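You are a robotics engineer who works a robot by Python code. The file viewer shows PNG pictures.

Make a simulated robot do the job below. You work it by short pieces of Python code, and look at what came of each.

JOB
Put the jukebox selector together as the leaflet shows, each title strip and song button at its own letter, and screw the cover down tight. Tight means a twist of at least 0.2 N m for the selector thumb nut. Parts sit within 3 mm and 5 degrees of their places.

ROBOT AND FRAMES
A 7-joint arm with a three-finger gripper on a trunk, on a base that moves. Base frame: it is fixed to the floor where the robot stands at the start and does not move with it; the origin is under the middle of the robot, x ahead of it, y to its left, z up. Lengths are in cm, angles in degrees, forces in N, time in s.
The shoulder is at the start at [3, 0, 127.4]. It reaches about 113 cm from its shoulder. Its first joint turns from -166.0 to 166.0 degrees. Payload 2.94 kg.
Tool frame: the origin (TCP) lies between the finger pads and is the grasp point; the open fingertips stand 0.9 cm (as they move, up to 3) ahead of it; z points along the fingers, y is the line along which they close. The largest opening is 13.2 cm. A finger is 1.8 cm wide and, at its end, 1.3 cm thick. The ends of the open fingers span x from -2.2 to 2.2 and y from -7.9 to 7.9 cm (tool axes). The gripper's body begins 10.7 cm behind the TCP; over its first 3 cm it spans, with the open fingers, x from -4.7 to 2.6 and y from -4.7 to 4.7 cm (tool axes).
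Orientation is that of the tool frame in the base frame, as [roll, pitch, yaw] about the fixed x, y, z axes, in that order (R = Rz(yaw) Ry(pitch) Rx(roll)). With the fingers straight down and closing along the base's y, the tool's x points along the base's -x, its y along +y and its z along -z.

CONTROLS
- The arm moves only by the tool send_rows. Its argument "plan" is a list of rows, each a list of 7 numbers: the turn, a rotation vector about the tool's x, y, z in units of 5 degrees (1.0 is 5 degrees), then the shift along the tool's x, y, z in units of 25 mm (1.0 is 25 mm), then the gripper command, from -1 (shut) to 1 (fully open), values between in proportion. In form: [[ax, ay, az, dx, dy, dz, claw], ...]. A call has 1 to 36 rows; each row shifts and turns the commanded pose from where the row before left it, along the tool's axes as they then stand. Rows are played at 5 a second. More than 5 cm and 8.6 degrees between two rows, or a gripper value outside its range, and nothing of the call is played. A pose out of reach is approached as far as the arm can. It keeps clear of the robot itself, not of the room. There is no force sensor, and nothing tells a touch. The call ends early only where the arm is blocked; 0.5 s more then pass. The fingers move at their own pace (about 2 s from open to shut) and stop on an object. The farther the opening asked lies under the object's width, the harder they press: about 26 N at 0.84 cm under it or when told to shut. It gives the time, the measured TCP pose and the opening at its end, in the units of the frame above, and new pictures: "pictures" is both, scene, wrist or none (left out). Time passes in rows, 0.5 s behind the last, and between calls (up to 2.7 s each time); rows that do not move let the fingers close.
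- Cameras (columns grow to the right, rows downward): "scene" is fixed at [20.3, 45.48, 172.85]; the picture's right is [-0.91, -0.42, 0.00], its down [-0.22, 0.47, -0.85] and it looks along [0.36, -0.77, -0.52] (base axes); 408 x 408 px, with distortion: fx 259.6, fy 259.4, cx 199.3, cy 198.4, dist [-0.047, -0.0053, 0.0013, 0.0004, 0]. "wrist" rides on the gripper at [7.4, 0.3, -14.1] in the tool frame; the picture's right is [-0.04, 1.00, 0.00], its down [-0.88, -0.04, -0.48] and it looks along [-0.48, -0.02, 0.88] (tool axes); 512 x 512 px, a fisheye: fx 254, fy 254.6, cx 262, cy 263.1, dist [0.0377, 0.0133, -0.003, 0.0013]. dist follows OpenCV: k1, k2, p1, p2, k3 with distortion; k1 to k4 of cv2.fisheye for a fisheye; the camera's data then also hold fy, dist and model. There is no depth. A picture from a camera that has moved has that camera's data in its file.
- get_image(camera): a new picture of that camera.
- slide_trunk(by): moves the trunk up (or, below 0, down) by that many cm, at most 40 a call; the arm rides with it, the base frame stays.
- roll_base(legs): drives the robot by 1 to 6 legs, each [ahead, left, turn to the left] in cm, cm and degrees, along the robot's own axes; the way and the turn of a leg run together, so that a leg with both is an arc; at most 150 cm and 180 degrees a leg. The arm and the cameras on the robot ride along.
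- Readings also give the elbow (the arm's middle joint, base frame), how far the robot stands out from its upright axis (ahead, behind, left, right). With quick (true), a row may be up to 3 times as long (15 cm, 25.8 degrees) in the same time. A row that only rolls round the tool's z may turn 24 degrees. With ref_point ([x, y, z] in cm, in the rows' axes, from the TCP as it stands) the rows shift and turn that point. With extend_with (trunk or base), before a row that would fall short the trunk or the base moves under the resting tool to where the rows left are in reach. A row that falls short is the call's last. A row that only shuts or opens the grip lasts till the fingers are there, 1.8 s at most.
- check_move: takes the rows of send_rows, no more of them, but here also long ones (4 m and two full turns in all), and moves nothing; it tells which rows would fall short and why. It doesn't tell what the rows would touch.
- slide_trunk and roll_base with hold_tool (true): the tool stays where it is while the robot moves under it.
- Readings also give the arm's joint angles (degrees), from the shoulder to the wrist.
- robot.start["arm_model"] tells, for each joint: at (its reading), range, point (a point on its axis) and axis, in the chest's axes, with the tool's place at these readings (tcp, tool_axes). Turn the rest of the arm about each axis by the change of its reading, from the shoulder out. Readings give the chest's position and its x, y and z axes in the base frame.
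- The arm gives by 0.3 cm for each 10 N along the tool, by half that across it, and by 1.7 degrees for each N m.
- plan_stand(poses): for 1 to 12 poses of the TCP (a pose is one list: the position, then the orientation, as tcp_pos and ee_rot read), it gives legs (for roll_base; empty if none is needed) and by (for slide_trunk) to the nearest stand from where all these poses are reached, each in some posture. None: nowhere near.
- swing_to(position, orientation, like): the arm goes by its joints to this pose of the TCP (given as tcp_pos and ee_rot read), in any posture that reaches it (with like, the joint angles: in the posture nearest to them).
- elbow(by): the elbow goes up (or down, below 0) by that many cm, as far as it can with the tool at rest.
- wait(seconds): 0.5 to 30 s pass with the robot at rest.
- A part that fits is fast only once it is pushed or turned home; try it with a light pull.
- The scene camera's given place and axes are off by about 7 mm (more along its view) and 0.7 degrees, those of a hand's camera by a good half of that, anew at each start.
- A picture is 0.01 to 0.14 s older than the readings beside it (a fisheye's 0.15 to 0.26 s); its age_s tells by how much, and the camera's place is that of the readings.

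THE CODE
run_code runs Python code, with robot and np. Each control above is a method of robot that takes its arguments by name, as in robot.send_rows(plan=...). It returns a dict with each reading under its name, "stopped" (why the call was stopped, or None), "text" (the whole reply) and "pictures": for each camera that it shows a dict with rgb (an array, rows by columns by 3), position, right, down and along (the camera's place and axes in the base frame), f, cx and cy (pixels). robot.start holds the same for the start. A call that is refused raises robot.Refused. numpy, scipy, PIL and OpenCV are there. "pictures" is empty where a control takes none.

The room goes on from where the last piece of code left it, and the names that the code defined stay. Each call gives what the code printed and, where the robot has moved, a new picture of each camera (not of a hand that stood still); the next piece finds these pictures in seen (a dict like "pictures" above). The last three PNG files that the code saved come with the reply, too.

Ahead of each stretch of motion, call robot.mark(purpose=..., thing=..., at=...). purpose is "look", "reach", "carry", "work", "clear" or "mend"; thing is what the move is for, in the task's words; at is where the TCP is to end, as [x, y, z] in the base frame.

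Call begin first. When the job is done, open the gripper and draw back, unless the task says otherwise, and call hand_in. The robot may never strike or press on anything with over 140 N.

Request:
begin()

```text
The code runs in /workdir/runs/start0.
clock: 0.0
tcp_pos: [12.77, -50.1, 106.99]
ee_rot: [180.0, -0.1, -180.0]
finger_gap: 13.19
joint angles: [79.0, 11.9, 27.2, 102.9, 0.0, 37.9, -79.0]
elbow: [7.28, -21.55, 163.9]
trunk travel left (down, up): [-33.7, 20.3]
robot x, y, heading: [-0.03, 0.32, -0.0]
stands out: [27.0, 27.0, 27.0, 58.9]
chest position: [0.15, -0.36, 127.22]
chest axes: [[1.0, 0.0, -0.0012], [0.0, 1.0, 0.0028], [0.0012, -0.0028, 1.0]]
at 0 s; pictures: scene, wrist
```

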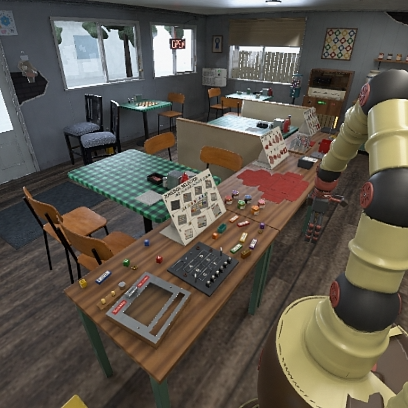

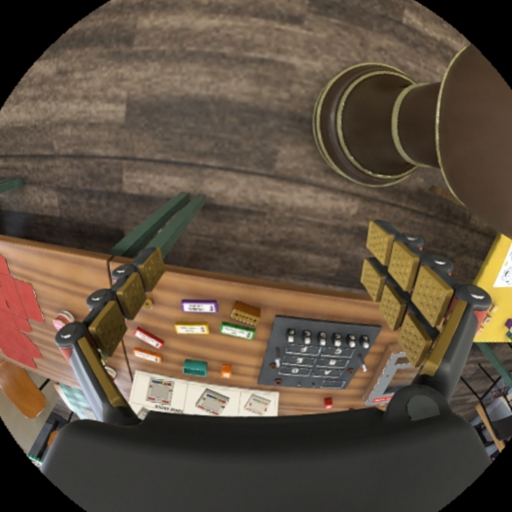

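```python
import os, json
from PIL import Image
print(os.getcwd(), os.listdir('.'))
s=robot.start
for k,v in s.items():
    if k!='pictures': print(k, v)
for k,p in s['pictures'].items():
    print(k, {a:b for a,b in p.items() if a!='rgb'}, p['rgb'].shape)
im=Image.fromarray(s['pictures']['scene']['rgb'])
im.crop((50,140,330,400)).resize((1400,1300),Image.LANCZOS).save('a.png')
im=Image.fromarray(s['pictures']['wrist']['rgb'])
im.crop((100,270,440,430)).resize((1700,800),Image.LANCZOS).save('b.png')
```

```text
/workdir/runs/start0 ['now.json', '.link', '.new', '.mark', '.shown', 'printed.txt', 'pics']
stopped None
text clock: 0.0
tcp_pos: [12.77, -50.1, 106.99]
ee_rot: [180.0, -0.1, -180.0]
finger_gap: 13.19
joint angles: [79.0, 11.9, 27.2, 102.9, 0.0, 37.9, -79.0]
elbow: [7.28, -21.55, 163.9]
trunk travel left (down, up): [-33.7, 20.3]
robot x, y, heading: [-0.03, 0.32, -0.0]
stands out: [27.0, 27.0, 27.0, 58.9]
chest position: [0.15, -0.36, 127.22]
chest axes: [[1.0, 0.0, -0.0012], [0.0, 1.0, 0.0028], [0.0012, -0.0028, 1.0]]
clock 0.0
tcp_pos [12.77, -50.1, 106.99]
ee_rot [180.0, -0.1, -180.0]
finger_gap 13.19
joint angles [79.0, 11.9, 27.2, 102.9, 0.0, 37.9, -79.0]
elbow [7.28, -21.55, 163.9]
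trunk travel left (down, up) [-33.7, 20.3]
robot x, y, heading [-0.03, 0.32, -0.0]
stands out [27.0, 27.0, 27.0, 58.9]
chest position [0.15, -0.36, 127.22]
chest axes [[1.0, 0.0, -0.0012], [0.0, 1.0, 0.0028], [0.0012, -0.0028, 1.0]]
arm_model {'at': [79.0, 11.87, 27.17, 102.95, -0.01, 37.9, -78.99], 'range': [[-164.0, 164.0], [-84.0, 118.0], [-26.0, 95.0], [2.0, 147.0], [-164.0, 164.0], [-115.0, 115.0], [-172.0, 172.0]], 'point': [[2.86, 0.31, -17.69], [2.84, 0.36, 0.11], [3.69, -4.09, 22.01], [6.98, -21.05, 36.81], [9.16, -32.27, 28.99], [12.49, -49.3, 6.93], [12.5, -49.33, -0.07]], 'axis': [[0.0012, -0.0028, -1.0], [0.9816, 0.1908, 0.0007], [0.9816, 0.1908, 0.0007], [0.9816, 0.1908, 0.0007], [0.1184, -0.6067, -0.7861], [0.9816, 0.1909, 0.0005], [0.0015, -0.0047, -1.0]], 'slides': [False, False, False, False, False, False, False], 'tcp': [12.53, -49.43, -19.87], 'tool_axes': [[-1.0, 0.0, -0.0015], [0.0, 1.0, -0.0047], [0.0015, -0.0047, -1.0]]}
scene {'position': array([ 20.3 ,  45.48, 172.85]), 'right': array([-0.9073, -0.4205,  0.    ]), 'down': array([-0.2188,  0.4721, -0.854 ]), 'along': array([ 0.3591, -0.7748, -0.5203]), 'f': 259.6, 'cx': 199.3, 'cy': 198.4, 'fy': 259.4, 'dist': array([-0.047 , -0.0053,  0.0013,  0.0004,  0.    ]), 'model': 'radial', 'age_s': 0.115} (408, 408, 3)
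wrist {'position': array([  5.59, -49.67, 121.04]), 'right': array([0.0431, 0.9991, 0.0014]), 'down': array([ 0.8792, -0.0385,  0.4749]), 'along': array([ 0.4745, -0.0192, -0.88  ]), 'f': 254.0, 'cx': 262.0, 'cy': 263.1, 'fy': 254.6, 'dist': array([ 0.0377,  0.0133, -0.003 ,  0.0013]), 'model': 'fisheye', 'age_s': 0.197} (512, 512, 3)
at 0 s; pictures: a.png, b.png
```

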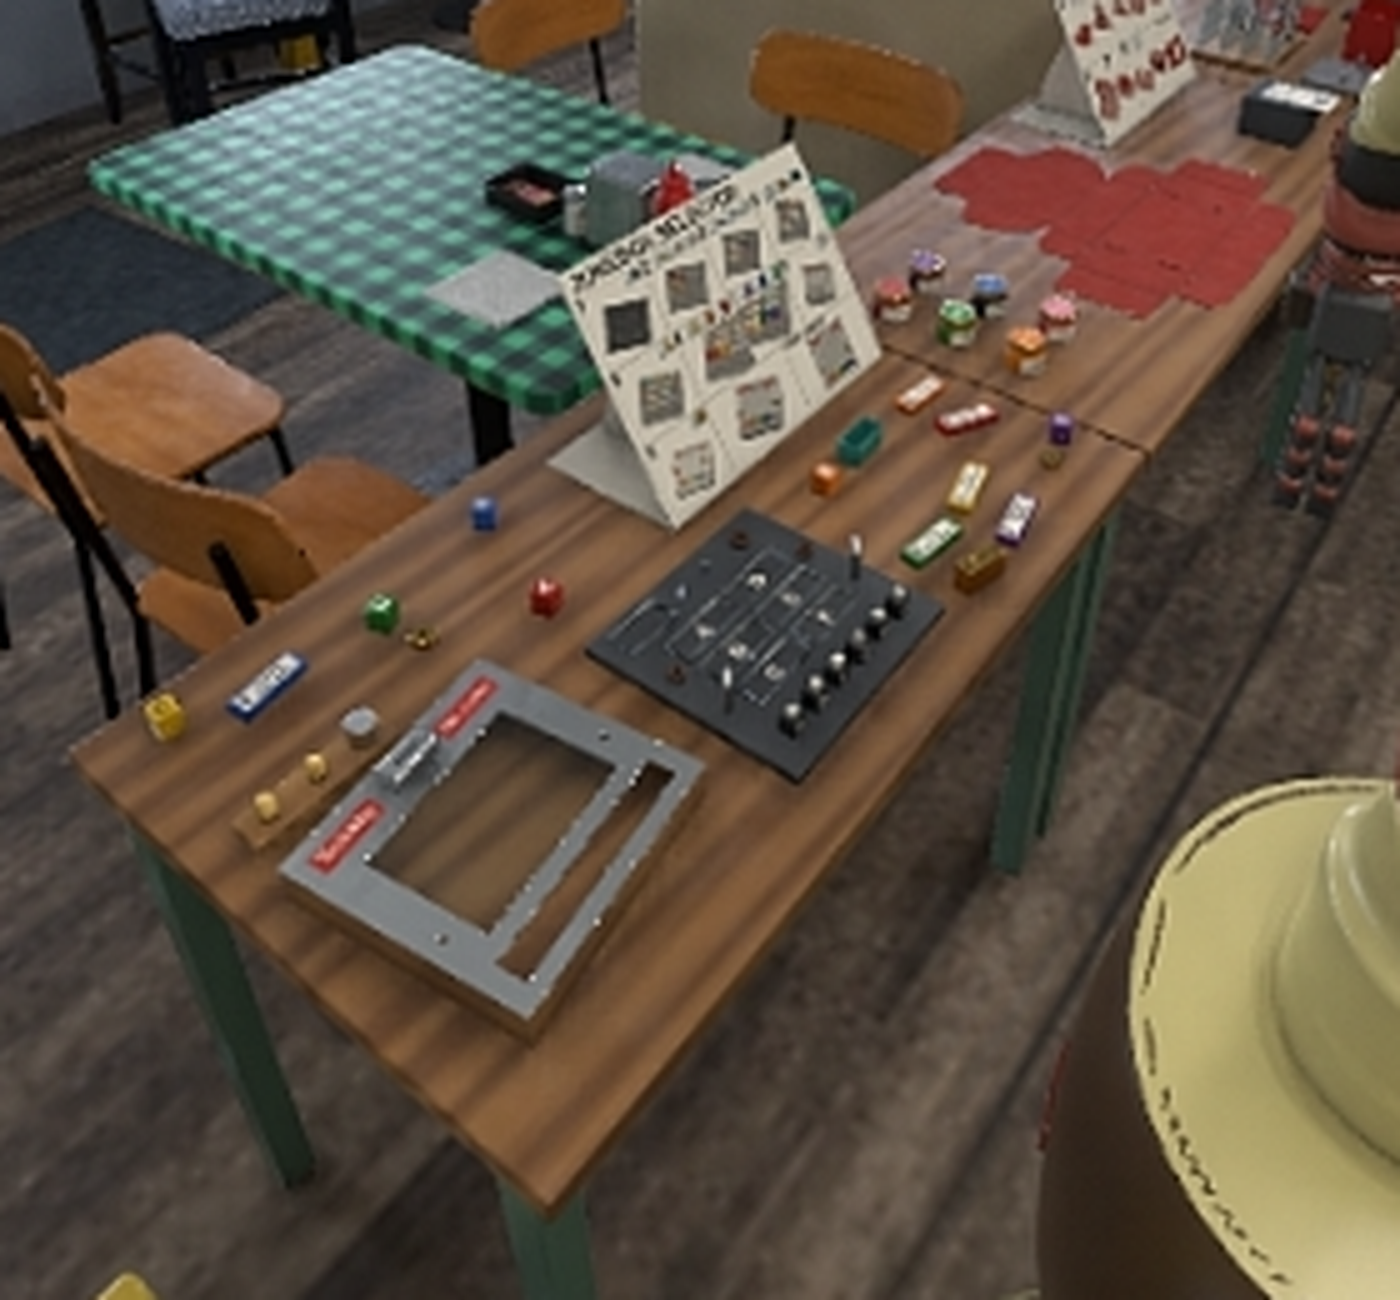

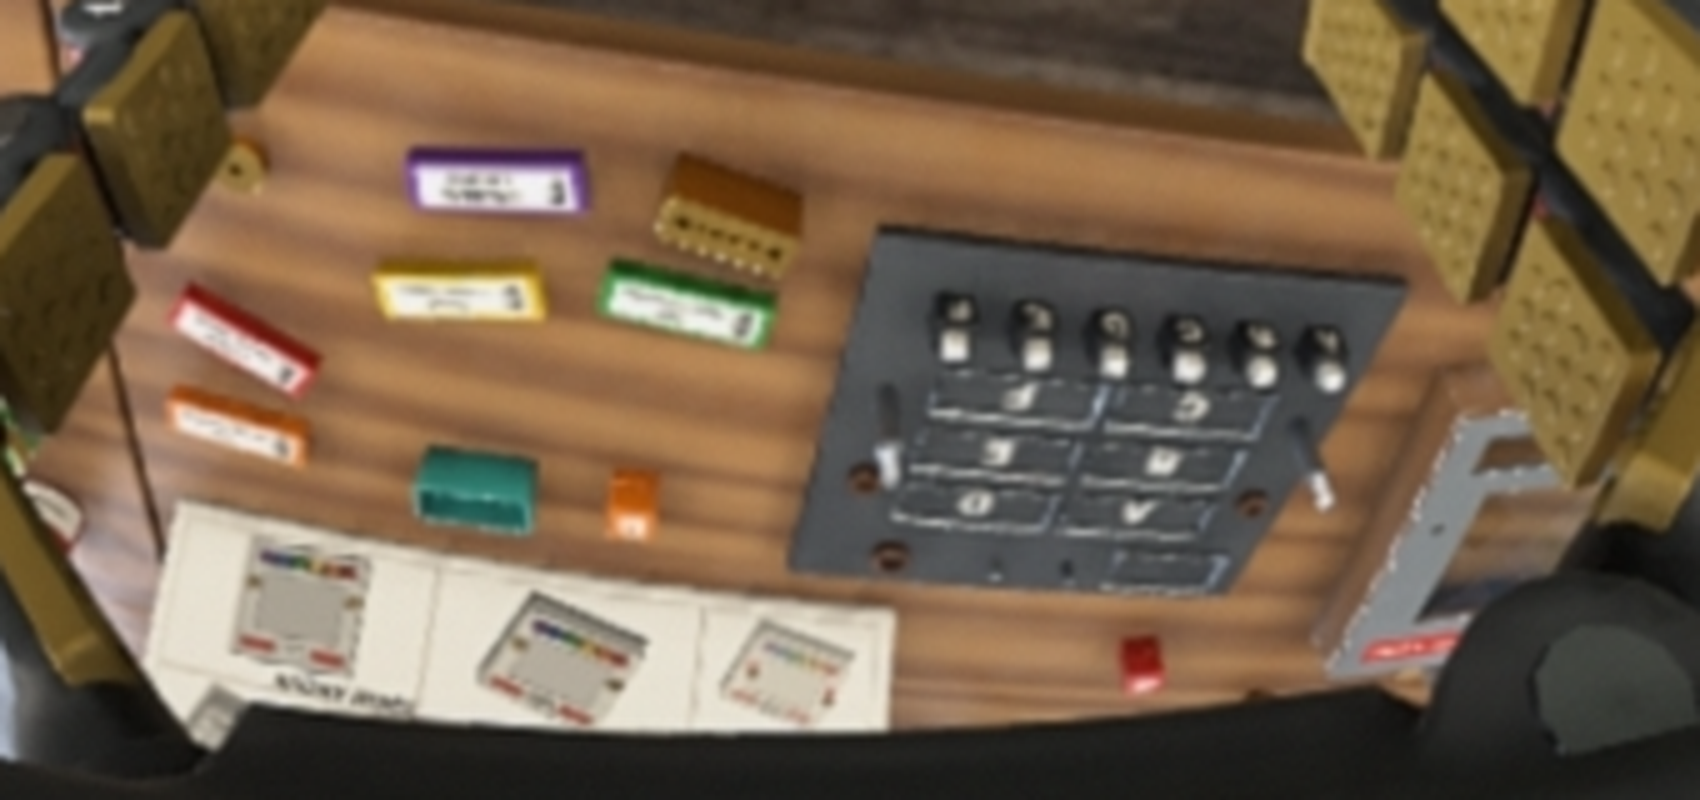

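```python
import cv2
from scipy.spatial.transform import Rotation as Rot
from PIL import ImageDraw
np.set_printoptions(precision=2,suppress=True,linewidth=160)
def Kof(p): return np.array([[p['f'],0,p['cx']],[0,p['fy'],p['cy']],[0,0,1.]])
def Rc(p):
    M=np.stack([p['right'],p['down'],p['along']],1); u,_,vt=np.linalg.svd(M); return u@vt
def rays(p,uv):
    uv=np.asarray(uv,float).reshape(-1,1,2)
    if p['model']=='fisheye':
        x=(uv[:,0,0]-p['cx'])/p['f']; y=(uv[:,0,1]-p['cy'])/p['fy']
        td=np.hypot(x,y); t=td.copy(); k=p['dist']
        for _ in range(12):
            t2=t*t; f=t*(1+k[0]*t2+k[1]*t2**2+k[2]*t2**3+k[3]*t2**4)-td
            t-=f/(1+3*k[0]*t2+5*k[1]*t2**2+7*k[2]*t2**3+9*k[3]*t2**4)
        s=np.sin(t)/np.maximum(td,1e-9)
        d=np.stack([x*s,y*s,np.cos(t)],1)
    else:
        n=cv2.undistortPoints(uv,Kof(p),np.array(p['dist'])).reshape(-1,2)
        d=np.c_[n,np.ones(len(n))]; d/=np.linalg.norm(d,axis=1)[:,None]
    return d@Rc(p).T
def proj(p,X):
    X=np.asarray(X,float).reshape(-1,3); c=(X-p['position'])@Rc(p)
    if p['model']=='fisheye':
        r=np.hypot(c[:,0],c[:,1]); t=np.arctan2(r,c[:,2]); k=p['dist']; t2=t*t
        td=t*(1+k[0]*t2+k[1]*t2**2+k[2]*t2**3+k[3]*t2**4); s=td/np.maximum(r,1e-9)
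        return np.stack([p['cx']+p['f']*c[:,0]*s,p['cy']+p['fy']*c[:,1]*s],1)
    return cv2.projectPoints(c,np.zeros(3),np.zeros(3),Kof(p),np.array(p['dist']))[0].reshape(-1,2)
def onz(p,uv,z):
    d=rays(p,uv); t=(z-p['position'][2])/d[:,2]; return p['position']+d*t[:,None]
def tri(obs):
    A=np.zeros((3,3)); b=np.zeros(3)
    for p,uv in obs:
        d=rays(p,uv)[0]; M=np.eye(3)-np.outer(d,d); A+=M; b+=M@p['position']
    X=np.linalg.solve(A,b)
    return X,[np.round(proj(p,X)[0]-np.asarray(uv),1) for p,uv in obs]
S0=robot.start['pictures']['scene']; W0=robot.start['pictures']['wrist']
fa=lambda x,y:(50+x/5-.5,140+y/5-.5)
fb=lambda x,y:(100+x/5-.5,270+y/5-.5)
pairs={'base near right':((945,606),(880,232)),'base near left':((798,776),(1406,286)),'base far right':((748,510),(790,570)),'base far left':((586,652),(1222,594)),
'orange btn':((824,470),(632,522)),'red btn':((546,588),(1143,680)),'purple strip':((1018,516),(497,190)),'yellow strip':((968,483),(460,298)),'green strip':((932,538),(686,312)),
'leaf bl':((675,527),(893,610)),'leaf br':((882,355),(180,503)),'studR':((856,538),(888,482)),'studL':((727,672),(1325,502))}
for k,(a,b) in pairs.items():
    print(k,*tri([(S0,fa(*a)),(W0,fb(*b))]))
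```

```text
base near right [ 41.99 -48.35  78.56] [array([0.3, 0.6]), array([-0.5,  1.3])]
base near left [ 47.14 -22.91  79.14] [array([0.4, 0.7]), array([-0.5,  1.3])]
base far right [ 66.29 -53.46  78.75] [array([-0. , -0.1]), array([ 0.1, -0.1])]
base far left [ 71.63 -27.99  78.89] [array([-0. , -0.1]), array([ 0.1, -0.1])]
orange btn [ 60.57 -61.6   79.91] [array([0.1, 0.5]), array([-0.5,  0.9])]
red btn [ 78.64 -32.24  80.45] [array([0.1, 0.2]), array([-0.2,  0.4])]
purple strip [ 38.98 -64.82  78.57] [array([0.2, 0.3]), array([-0.4,  0.8])]
yellow strip [ 45.56 -67.96  78.46] [array([0.2, 0.5]), array([-0.6,  1. ])]
green strip [ 46.33 -57.29  78.67] [array([0.2, 0.5]), array([-0.5,  1.1])]
leaf bl [ 72.3  -47.84  78.12] [array([0.1, 0.5]), array([-0.4,  0.9])]
leaf br [ 63.94 -90.24  77.37] [array([-0., -0.]), array([ 0.1, -0.1])]
studR [ 51.88 -48.25  84.23] [array([0.1, 0.2]), array([-0.2,  0.3])]
studL [ 55.94 -26.82  84.44] [array([0.1, 0.1]), array([-0.1,  0.2])]
at 0 s; pictures: none, as the robot has not moved
```

```python
from scipy.optimize import least_squares
bl=np.array([72.3,-47.84,77.9]); br=np.array([63.94,-90.24,77.9])
u=(br-bl)/np.linalg.norm(br-bl); back=np.cross([0,0,1],u)
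print(u,back)
def f(q):
    v=back*q[0]+np.array([0,0,q[1]])
    return np.r_[proj(S0,bl+v)[0]-fa(560,272),proj(S0,br+v)[0]-fa(793,145)]
r=least_squares(f,[10,25]); print(r.x,r.fun)
for k,(x,y,z) in {'table corner near-left':(552,1205,78),'table far-left':(72,755,78),'table near-right':(1146,450,78),'yellow btn':(165,712,79.5),'blue strip':(268,683,78.7),'green btn':(382,608,79.5),'blue btn':(484,510,79.5),'nut':(421,635,78.7),'grey':(360,718,80),'bulb1':(316,765,80),'bulb2':(266,803,80),
 'cover FL':(278,868,81),'cover FR':(480,660,81),'cover NR':(706,765,81),'cover NL':(533,1020,81),'teal':(860,438,79.5),'brown':(980,565,79.5),'purple btn':(1060,427,79.5),'nut2':(1050,458,78.7),'red strip':(966,416,78.7),'orange strip':(920,392,78.7)}.items():
    print(k,onz(S0,fa(x,y),z)[0])
def rect(p,o,ex,ey,w,h,ppc,interp=cv2.INTER_CUBIC):
    # picture of a plane: o top-left corner, ex right, ey down (unit vectors), w,h in cm
    a,b=np.meshgrid((np.arange(int(w*ppc))+.5)/ppc,(np.arange(int(h*ppc))+.5)/ppc)
    X=np.asarray(o)+a[...,None]*np.asarray(ex)+b[...,None]*np.asarray(ey)
    uv=proj(p,X.reshape(-1,3)).reshape(a.shape+(2,)).astype(np.float32)
    return cv2.remap(p['rgb'],uv[...,0],uv[...,1],interp)
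v=back*r.x[0]+np.array([0,0,r.x[1]]); H=np.linalg.norm(v)
ims=[robot.get_image(camera='scene')['pictures']['scene'] for _ in range(6)]
Sm=dict(ims[0]); Sm['rgb']=np.mean([i['rgb'] for i in ims],0).astype(np.uint8)
Image.fromarray(rect(Sm,bl+v-u,u,-v/H,45,H+1,25)).save('a.png')
Image.fromarray(rect(Sm,[110,30,78.5],[0,-1,0],[-1,0,0],130,85,11)).save('b.png')
```

```text
[-0.19 -0.98  0.  ] [ 0.98 -0.19  0.  ]
[14.54 26.75] [-0.38  1.34  0.26 -1.49]
table corner near-left [48.98 14.59 78.  ]
table far-left [107.57   1.99  78.  ]
table near-right [ 28.52 -83.49  78.  ]
yellow btn [102.34  -4.6   79.5 ]
blue strip [ 96.82 -11.89  78.7 ]
green btn [ 92.65 -23.83  79.5 ]
blue btn [ 91.94 -40.47  79.5 ]
nut [ 87.47 -23.12  78.7 ]
grey [ 85.35 -11.54  80.  ]
bulb1 [85.49 -5.75 80.  ]
bulb2 [86.7  -0.82 80.  ]
cover FL [80.84  4.01 81.  ]
cover FR [ 78.9  -21.23  81.  ]
cover NR [ 54.49 -19.53  81.  ]
cover NL [55.79  5.68 81.  ]
teal [ 59.36 -69.69  79.5 ]
brown [ 40.53 -54.86  79.5 ]
purple btn [ 38.54 -81.63  79.5 ]
nut2 [ 38.36 -76.36  78.7 ]
red strip [ 49.58 -80.12  78.7 ]
orange strip [ 56.22 -82.53  78.7 ]
at 0 s; pictures: a.png, b.png
```

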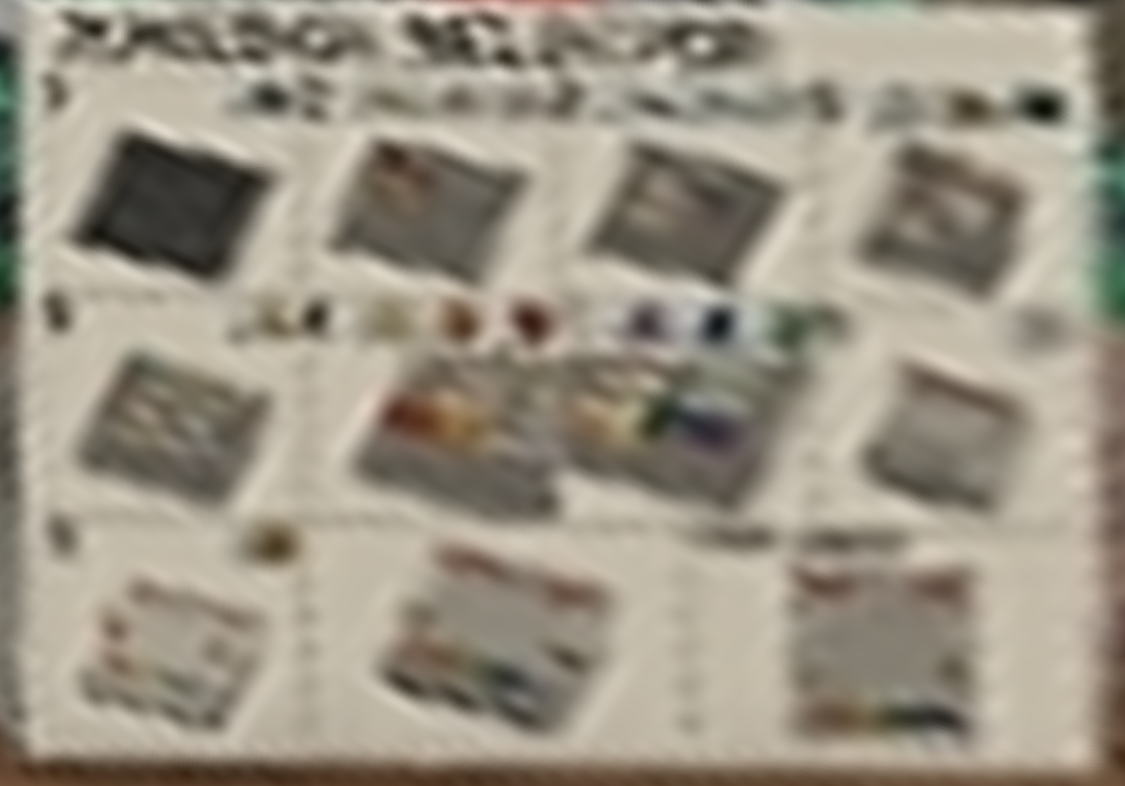

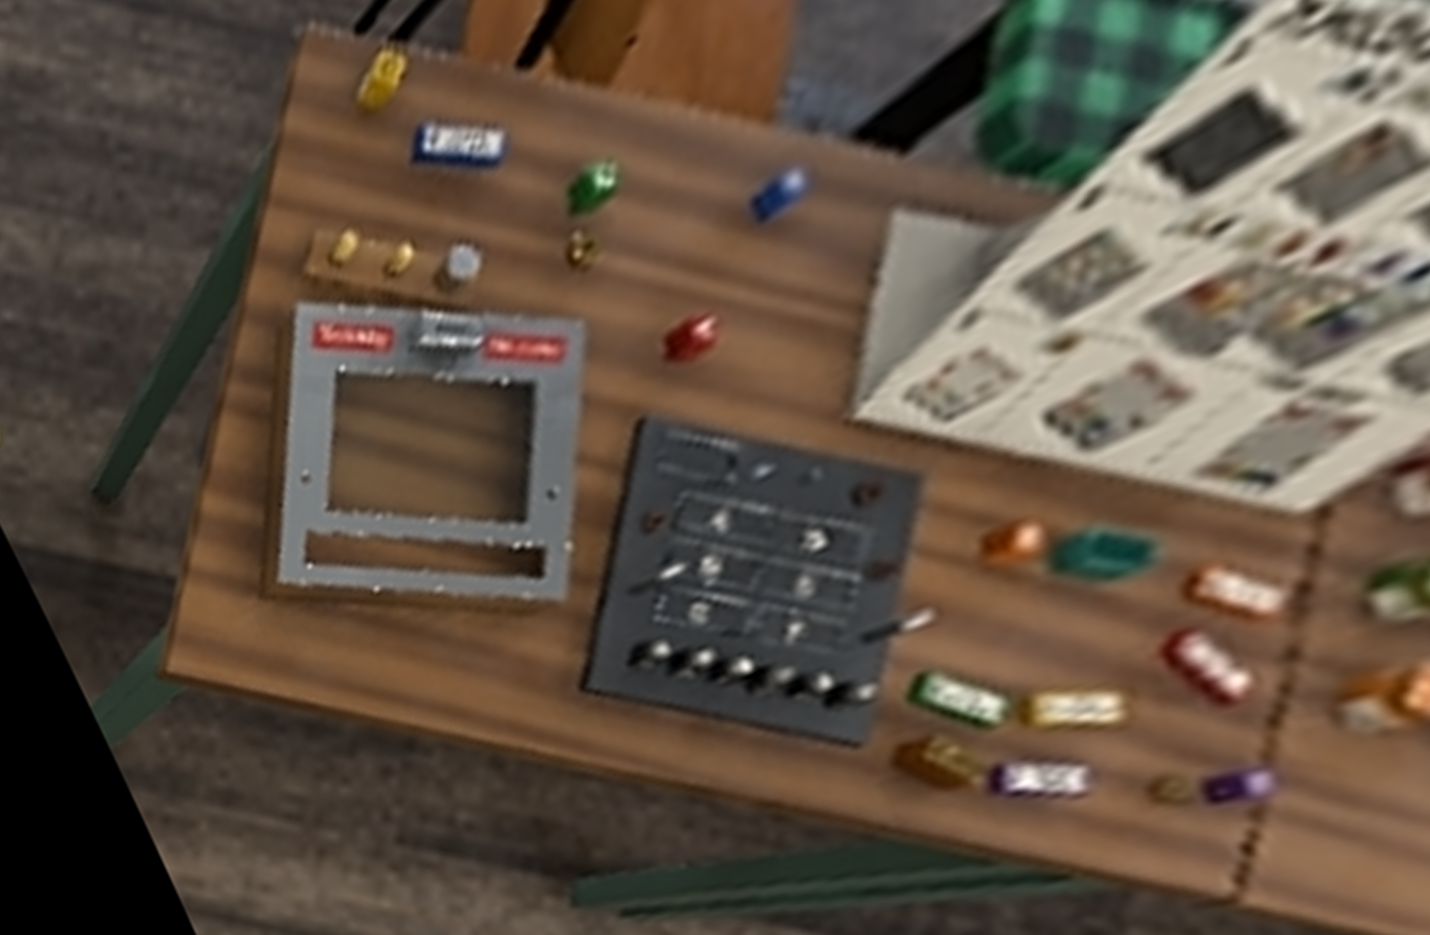

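```python
def show(p,box=None,sc=3,pts=None,lines=None,name='a.png',rot=False,gain=1.0):
    a=p['rgb']
    if gain!=1.0: a=np.clip(255*(a/255.)**(1/gain),0,255).astype(np.uint8)
    im=Image.fromarray(a)
    if box is None: box=(0,0,im.size[0],im.size[1])
    im=im.crop(box).resize((int((box[2]-box[0])*sc),int((box[3]-box[1])*sc)),Image.BICUBIC)
    d=ImageDraw.Draw(im)
    T=lambda uv:[((x-box[0]+.5)*sc,(y-box[1]+.5)*sc) for x,y in uv]
    for L,c in (lines or []):
        d.line(T(proj(p,L)),fill=c,width=1)
    for P,c in (pts or []):
        for x,y in T(proj(p,P)): d.line([(x-4,y),(x+4,y)],fill=c); d.line([(x,y-4),(x,y+4)],fill=c)
    if rot: im=im.rotate(180)
    if name: im.save(name)
    return im
th=np.linspace(0,2*np.pi,90)
circ=lambda c,r:np.c_[c[0]+r*np.cos(th),c[1]+r*np.sin(th),np.full(90,c[2])]
L=[(circ([0,0,0],27),'red'),(circ([0,0,10],27),'orange'),(circ([0,0,78],27),'cyan'),(circ([0,0,78],22),'blue'),(circ([0,0,100],22),'lime'),(circ([0,0,60],22),'white')]
show(W0,(256,0,512,256),4,lines=L,name='a.png',gain=1.5)
show(Sm,(200,200,408,408),5,lines=L,name='b.png',gain=1.5)
```

```text
at 0 s; pictures: a.png, b.png
```

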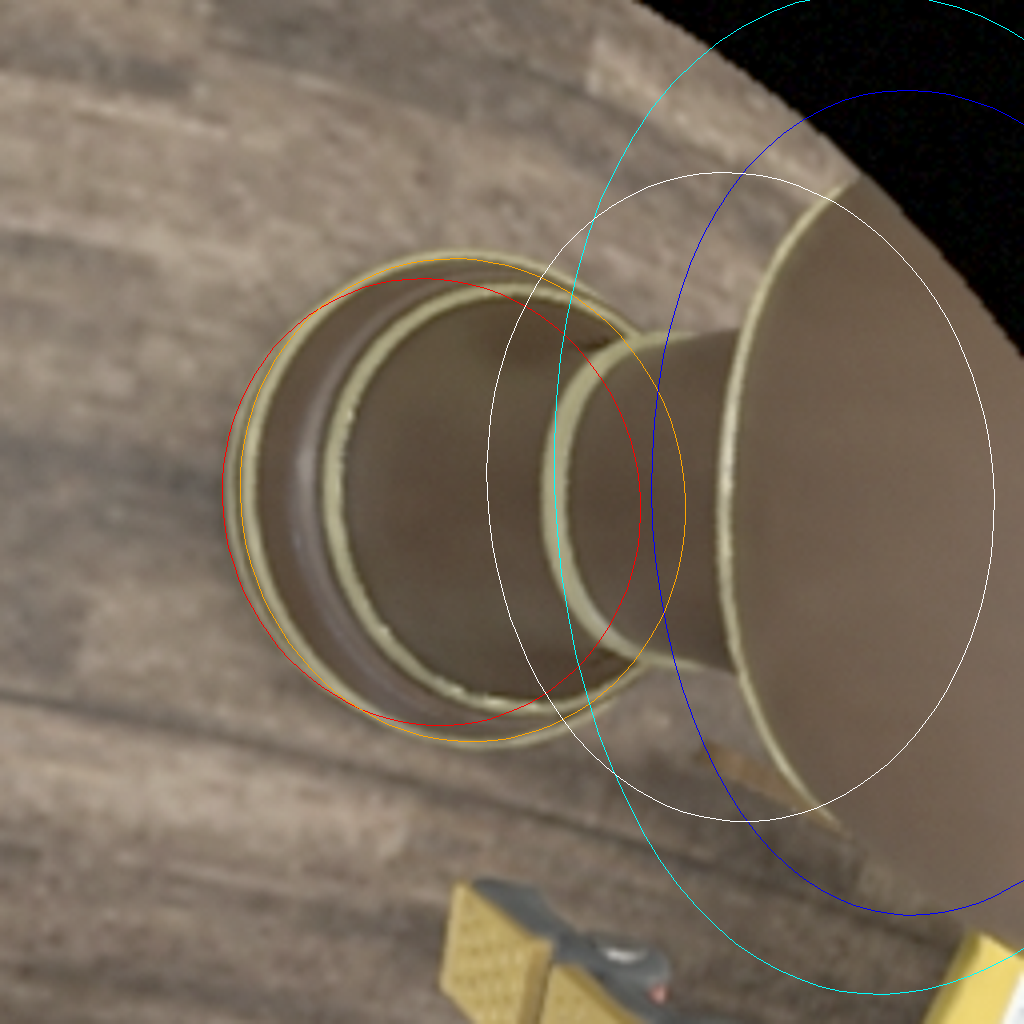

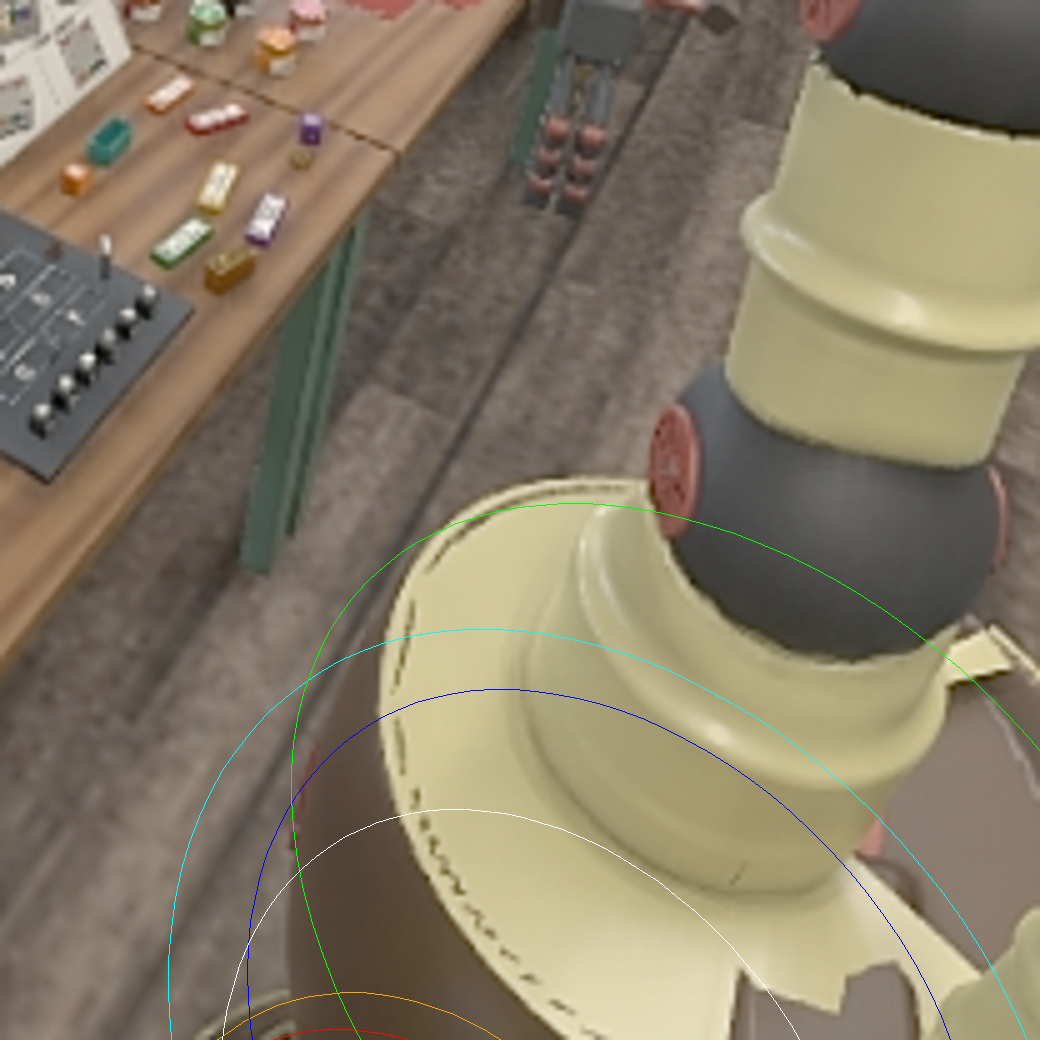

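```python
E=onz(W0,[fb(330,8),fb(800,72),fb(1300,148)],77.9); print(E)
nrm=np.array([0.9797,-0.2005,0]); print(E@nrm, np.array([48.98,14.59,0])@nrm)
P=[[102.3,-4.6,79.5,180,0,180],[96.8,-11.9,79,180,0,90],[92,-40.5,79.5,180,0,180],[56.2,-82.5,79,180,0,90],[38.5,-81.6,79,180,0,180],[47,-36,80,180,0,90]]
print(robot.plan_stand(poses=P))
print(robot.plan_stand(poses=P[1:]))
```

```text
[[ 29.84 -70.47  77.9 ]
 [ 33.59 -51.32  77.9 ]
 [ 38.8  -29.48  77.9 ]]
[43.37 43.2  43.93] 45.060411
{'stopped': None, 'text': 'legs: [[30.0, -15.0, 0.0]]\nby: 0.0', 'legs': [[30.0, -15.0, 0.0]], 'by': 0.0, 'pictures': {}}
{'stopped': None, 'text': 'legs: [[30.0, -15.0, 0.0]]\nby: 0.0', 'legs': [[30.0, -15.0, 0.0]], 'by': 0.0, 'pictures': {}}
at 0 s; pictures: scene, wrist
```

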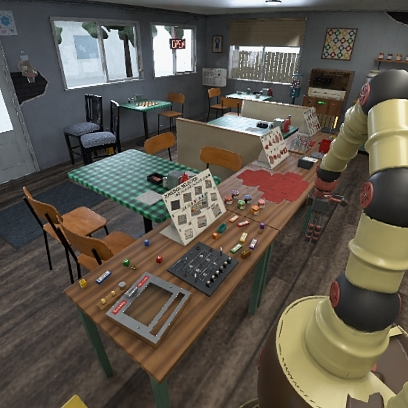

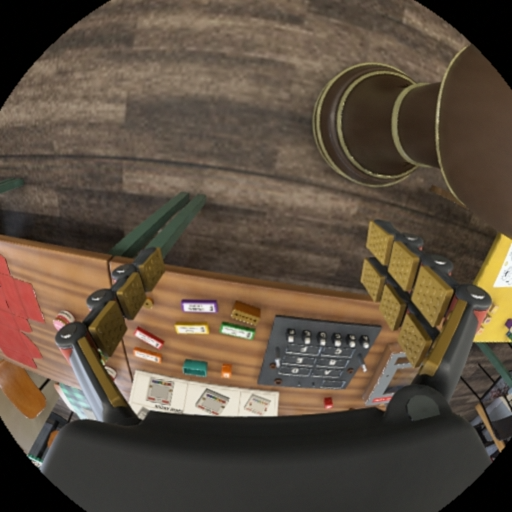

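```python
from scipy.spatial.transform import Slerp
def Rm(e): return Rot.from_euler('xyz',e,degrees=True).as_matrix()
def eul(R): return Rot.from_matrix(R).as_euler('xyz',degrees=True)
def Rz(a): return Rot.from_euler('z',a,degrees=True).as_matrix()
def down(yaw,tilt=0):   # yaw 0: camera on the robot's side, closing along y; tilt leans the fingers away from the camera
    return Rz(yaw)@Rot.from_euler('y',-tilt,degrees=True).as_matrix()@Rm([180,0,180])
def row(p0,R0,p1,R1,g):
    return list(np.degrees(Rot.from_matrix(R0.T@R1).as_rotvec())/5)+list(R0.T@(np.asarray(p1)-p0)/2.5)+[float(g)]
cur=dict(p=np.array(robot.start['tcp_pos']),R=Rm(robot.start['ee_rot']),g=1.0)
def chk(p,R,via=None):
    if via is None: return robot.check_move(plan=[row(cur['p'],cur['R'],p,R,cur['g'])])['text']
    return robot.check_move(plan=[row(cur['p'],cur['R'],via,R,cur['g']),row(np.array(via,float),R,p,R,cur['g'])])['text']
for st in ([17,-11,-14],[18,-9,-16]):
  print('stand',st)
  for nm,p,y in [('yellow',[102.3,-4.6,79.5],0),('yellow up',[102.3,-4.6,90],0),('bluestrip',[96.8,-11.9,79],90),('orange',[56.2,-82.5,79],-90),('near',[47,-36,80],-90)]:
    q=np.array(p)-st
    print(nm,chk(q,down(y),via=[45,-30,110]))
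```

```text
stand [17, -11, -14]
yellow every row is in reach
yellow up every row is in reach
bluestrip every row is in reach
orange every row is in reach
near every row is in reach
stand [18, -9, -16]
yellow every row is in reach
yellow up every row is in reach
bluestrip every row is in reach
orange every row is in reach
near every row is in reach
at 0 s; pictures: scene, wrist
```

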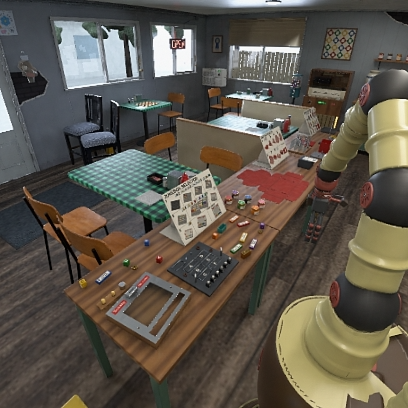

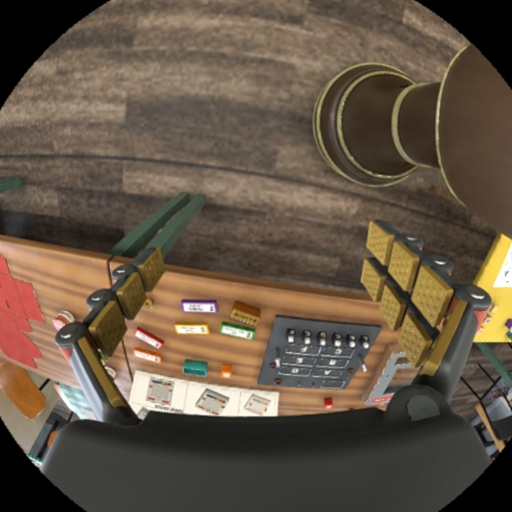

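```python
LOG=[]   # wrist pictures with poses
def keep(r,tag):
    if 'wrist' in r['pictures']:
        p=dict(r['pictures']['wrist']); p['tcp']=np.array(r['tcp_pos']) if 'tcp_pos' in r else cur['mp']; p['R']=Rm(r['ee_rot']) if 'ee_rot' in r else cur['mR']; p['tag']=tag; p['gap']=r.get('finger_gap',cur.get('gap'))
        LOG.append(p); return p
def upd(r):
    cur['mp']=np.array(r['tcp_pos']); cur['mR']=Rm(r['ee_rot']); cur['gap']=r['finger_gap']; cur['r']=r
robot.mark(purpose='reach',thing='jukebox selector parts and leaflet',at=[28.8,-61.4,93])
r=robot.roll_base(legs=[[16,-11.3,0]]); print(r['text'])
r=robot.slide_trunk(by=-14); print(r['text']); upd(r)
g=robot.get_image(camera='wrist'); print(g.keys())
W1=keep(g,'stand')
```

```text
clock: 2.2
tcp_pos: [28.87, -61.41, 106.84]
ee_rot: [179.9, -0.2, 179.9]
finger_gap: 13.19
joint angles: [78.9, 12.0, 27.2, 102.8, -0.1, 38.0, -78.8]
elbow: [23.36, -32.89, 164.23]
trunk travel left (down, up): [-33.7, 20.3]
robot x, y, heading: [16.18, -11.53, -0.0]
stands out: [27.0, 29.2, 27.0, 59.0]
chest position: [16.27, -11.67, 127.29]
chest axes: [[1.0, -0.0014, -0.0018], [0.0014, 1.0, 0.0034], [0.0018, -0.0034, 1.0]]
clock: 4.5
tcp_pos: [28.77, -61.38, 92.95]
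ee_rot: [180.0, -0.1, 179.9]
finger_gap: 13.19
joint angles: [78.9, 11.9, 27.7, 102.5, -0.1, 37.9, -78.8]
elbow: [23.19, -33.12, 149.86]
trunk travel left (down, up): [-19.7, 34.3]
robot x, y, heading: [16.16, -11.52, -0.0]
stands out: [27.0, 29.2, 27.0, 58.9]
chest position: [16.1, -11.58, 113.54]
chest axes: [[1.0, -0.0015, -0.0013], [0.0015, 1.0, 0.0028], [0.0013, -0.0028, 1.0]]
dict_keys(['stopped', 'text', 'taken', 'pictures'])
at 5 s; pictures: scene, wrist
```

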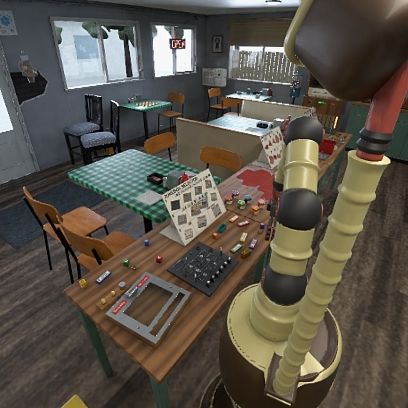

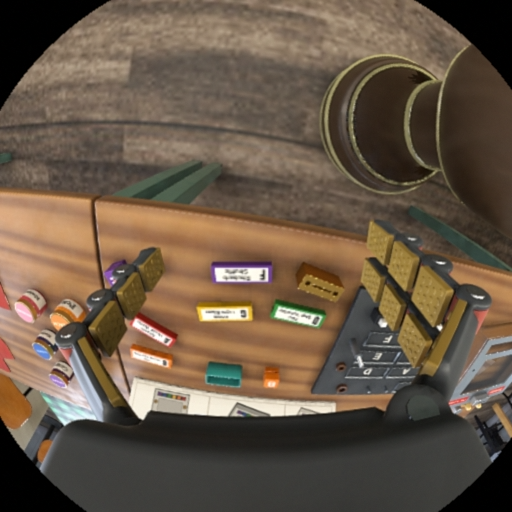

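```python
cur['p']=cur['mp'].copy(); cur['R']=cur['mR'].copy()
def gcmd(w): return float(np.clip(w/13.2*2-1,-1,1))
def path(wps,vmax=4.0,wmax=8.0,blend=4.0,slow=None,start=None,roll=20.0):
    """wps: [(p,R,g)], corners rounded; returns sampled poses. slow=(dist,v): last dist cm at v cm a row"""
    s0=start or cur
    P=[np.array(s0['p'],float)]; RR=[s0['R']]; G=[s0['g']]
    for p,R,g in wps:
        P.append(np.array(P[-1] if p is None else p,float)); RR.append(RR[-1] if R is None else R); G.append(G[-1] if g is None else g)
    P=np.array(P); n=len(P)
    seg=np.linalg.norm(np.diff(P,axis=0),axis=1)
    ang=np.array([np.degrees(Rot.from_matrix(RR[i].T@RR[i+1]).magnitude()) for i in range(n-1)])
    ln=np.maximum(np.maximum(seg,ang*vmax/wmax*0.3),1e-3); s=np.r_[0,np.cumsum(ln)]
    u=np.linspace(0,s[-1],max(200,int(s[-1]*20)))
    X=np.stack([np.interp(u,s,P[:,k]) for k in range(3)],1)
    for i in range(1,n-1):
        b=min(blend,ln[i-1]*.5,ln[i]*.5); m=(u>s[i]-b)&(u<s[i]+b); t=((u[m]-s[i]+b)/(2*b))[:,None]
        A=P[i]+(P[i-1]-P[i])*b/ln[i-1]; B=P[i]+(P[i+1]-P[i])*b/ln[i]
        X[m]=(1-t)**2*A+2*t*(1-t)*P[i]+t*t*B
    Q=Slerp(s,Rot.from_matrix(np.array(RR)))(np.clip(u,0,s[-1])); Gs=np.interp(u,s,G)
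    dx=np.linalg.norm(np.diff(X,axis=0),axis=1); da=np.degrees((Q[:-1].inv()*Q[1:]).magnitude())
    cum=np.r_[0,np.cumsum(dx)]; rem=cum[-1]-cum[1:]
    v=np.minimum(vmax,np.minimum(np.sqrt(0.8+3.0*cum[1:]),np.sqrt(0.5+2.0*rem)))
    if slow: v=np.minimum(v,np.where(rem<slow[0],slow[1],np.sqrt(slow[1]**2+2.0*np.maximum(rem-slow[0],0))))
    t=np.r_[0,np.cumsum(np.maximum(np.maximum(dx/v,da/wmax),1e-6))]
    N=max(1,int(np.ceil(t[-1]))); ut=np.interp(np.linspace(0,t[-1],N+1)[1:],t,u)
    Xo=np.stack([np.interp(ut,u,X[:,k]) for k in range(3)],1); Qo=Slerp(s,Rot.from_matrix(np.array(RR)))(np.clip(ut,0,s[-1])).as_matrix()
    return [(Xo[i],Qo[i],float(np.interp(ut[i],u,Gs))) for i in range(N)]
def torows(ps,start=None):
    s0=start or cur; p0,R0=np.array(s0['p']),s0['R']; out=[]
    for p,R,g in ps: out.append([float(x) for x in row(p0,R0,p,R,g)]); p0,R0=p,R
    return out
def play(ps,tag='',pics='wrist',verbose=True):
    for i in range(0,len(ps),36):
        part=ps[i:i+36]; last=i+36>=len(ps)
        kw={'pictures':pics} if (last and pics) else {}
        r=robot.send_rows(plan=torows(part),**kw); upd(r)
        cur['p'],cur['R'],cur['g']=np.array(part[-1][0]),part[-1][1],part[-1][2]
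        if r['stopped']:
            print('STOPPED',r['text']); cur['p'],cur['R']=cur['mp'].copy(),cur['mR'].copy(); break
    if verbose: print(tag,'rows',len(ps),'t',r['clock'],'tcp',cur['mp'],'err',cur['mp']-ps[-1][0],'rot err',np.degrees(Rot.from_matrix(cur['mR']@ps[-1][1].T).as_rotvec()),'gap',r['finger_gap'],'J',r['joint angles'])
    return keep(r,tag)
def go(wps,tag='',pics='wrist',**kw): return play(path(wps,**kw),tag,pics)
ps=path([([67.0,-68.8,102.5],down(-11.3,55),None)])
print(len(ps),robot.check_move(plan=torows(ps))['text'])
robot.mark(purpose='look',thing='leaflet',at=[67.0,-68.8,102.5])
W2=play(ps,'leaflet')
print(cur['r']['text'])
show(W2,None,3,rot=True)
```

```text
13 every row is in reach
leaflet rows 13 t 8.5 tcp [ 66.82 -68.5  102.74] err [-0.18  0.3   0.24] rot err [ 0.22 -0.05  0.03] gap 13.19 J [63.6, 15.4, 39.2, 80.5, 85.9, 40.7, -120.9]
clock: 8.5
tcp_pos: [66.82, -68.5, 102.74]
ee_rot: [179.6, 55.0, 168.4]
finger_gap: 13.19
joint angles: [63.6, 15.4, 39.2, 80.5, 85.9, 40.7, -120.9]
elbow: [30.78, -35.04, 144.79]
joints allow a turn about the tool's z of: [300.0, -80.0]
trunk travel left (down, up): [-19.7, 34.3]
robot x, y, heading: [16.16, -11.52, -0.0]
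stands out: [54.5, 29.2, 27.0, 65.2]
chest position: [16.33, -11.61, 113.42]
chest axes: [[1.0, -0.0015, -0.0028], [0.0015, 1.0, 0.0031], [0.0028, -0.0031, 1.0]]
at 9 s; pictures: scene, wrist, a.png
```

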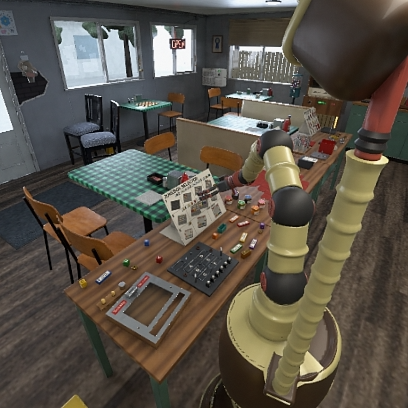

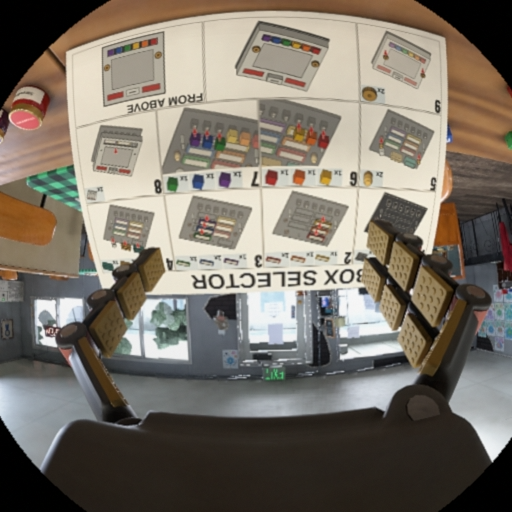

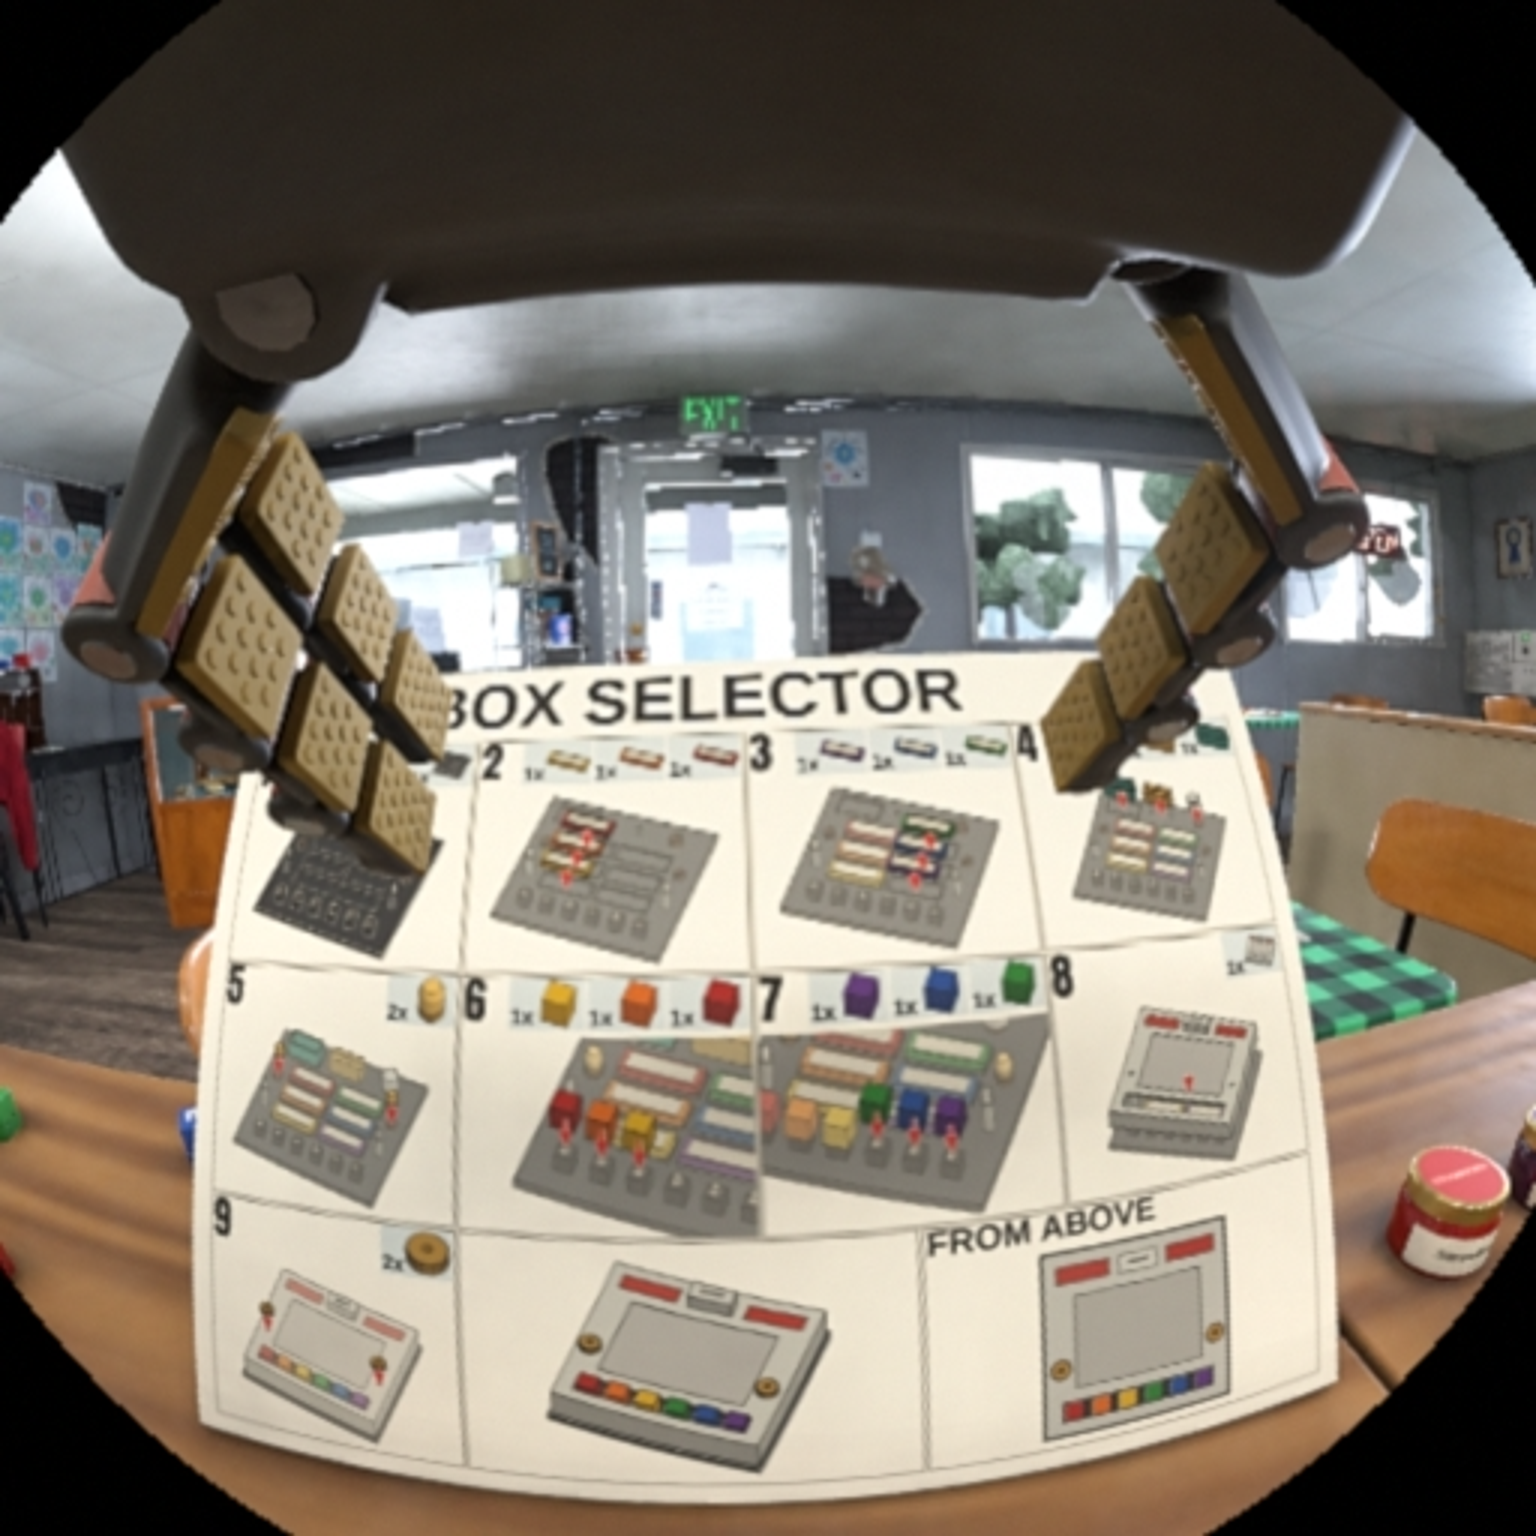

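```python
def avg(n=6,cam='wrist',base=None):
    ims=[robot.get_image(camera=cam)['pictures'][cam] for _ in range(n)]
    p=dict(base if base is not None else ims[0]); p.update({k:v for k,v in ims[0].items()})
    p['f32']=np.mean([i['rgb'].astype(np.float32) for i in ims],0); p['rgb']=np.clip(p['f32']+.5,0,255).astype(np.uint8)
    if base is not None: base.update(p); return base
    return p
avg(8,base=W2)
def sharp(im,r=4,pc=120):
    from PIL import ImageFilter
    return im.filter(ImageFilter.UnsharpMask(r,pc,0))
sharp(show(W2,(80,190,265,280),9,rot=True,name=None),7).save('a.png')
sharp(show(W2,(255,95,440,275),8,rot=True,name=None),7).save('b.png')
sharp(show(W2,(80,15,340,195),6,rot=True,name=None),5).save('c.png')
```

```text
at 9 s; pictures: a.png, b.png, c.png
```

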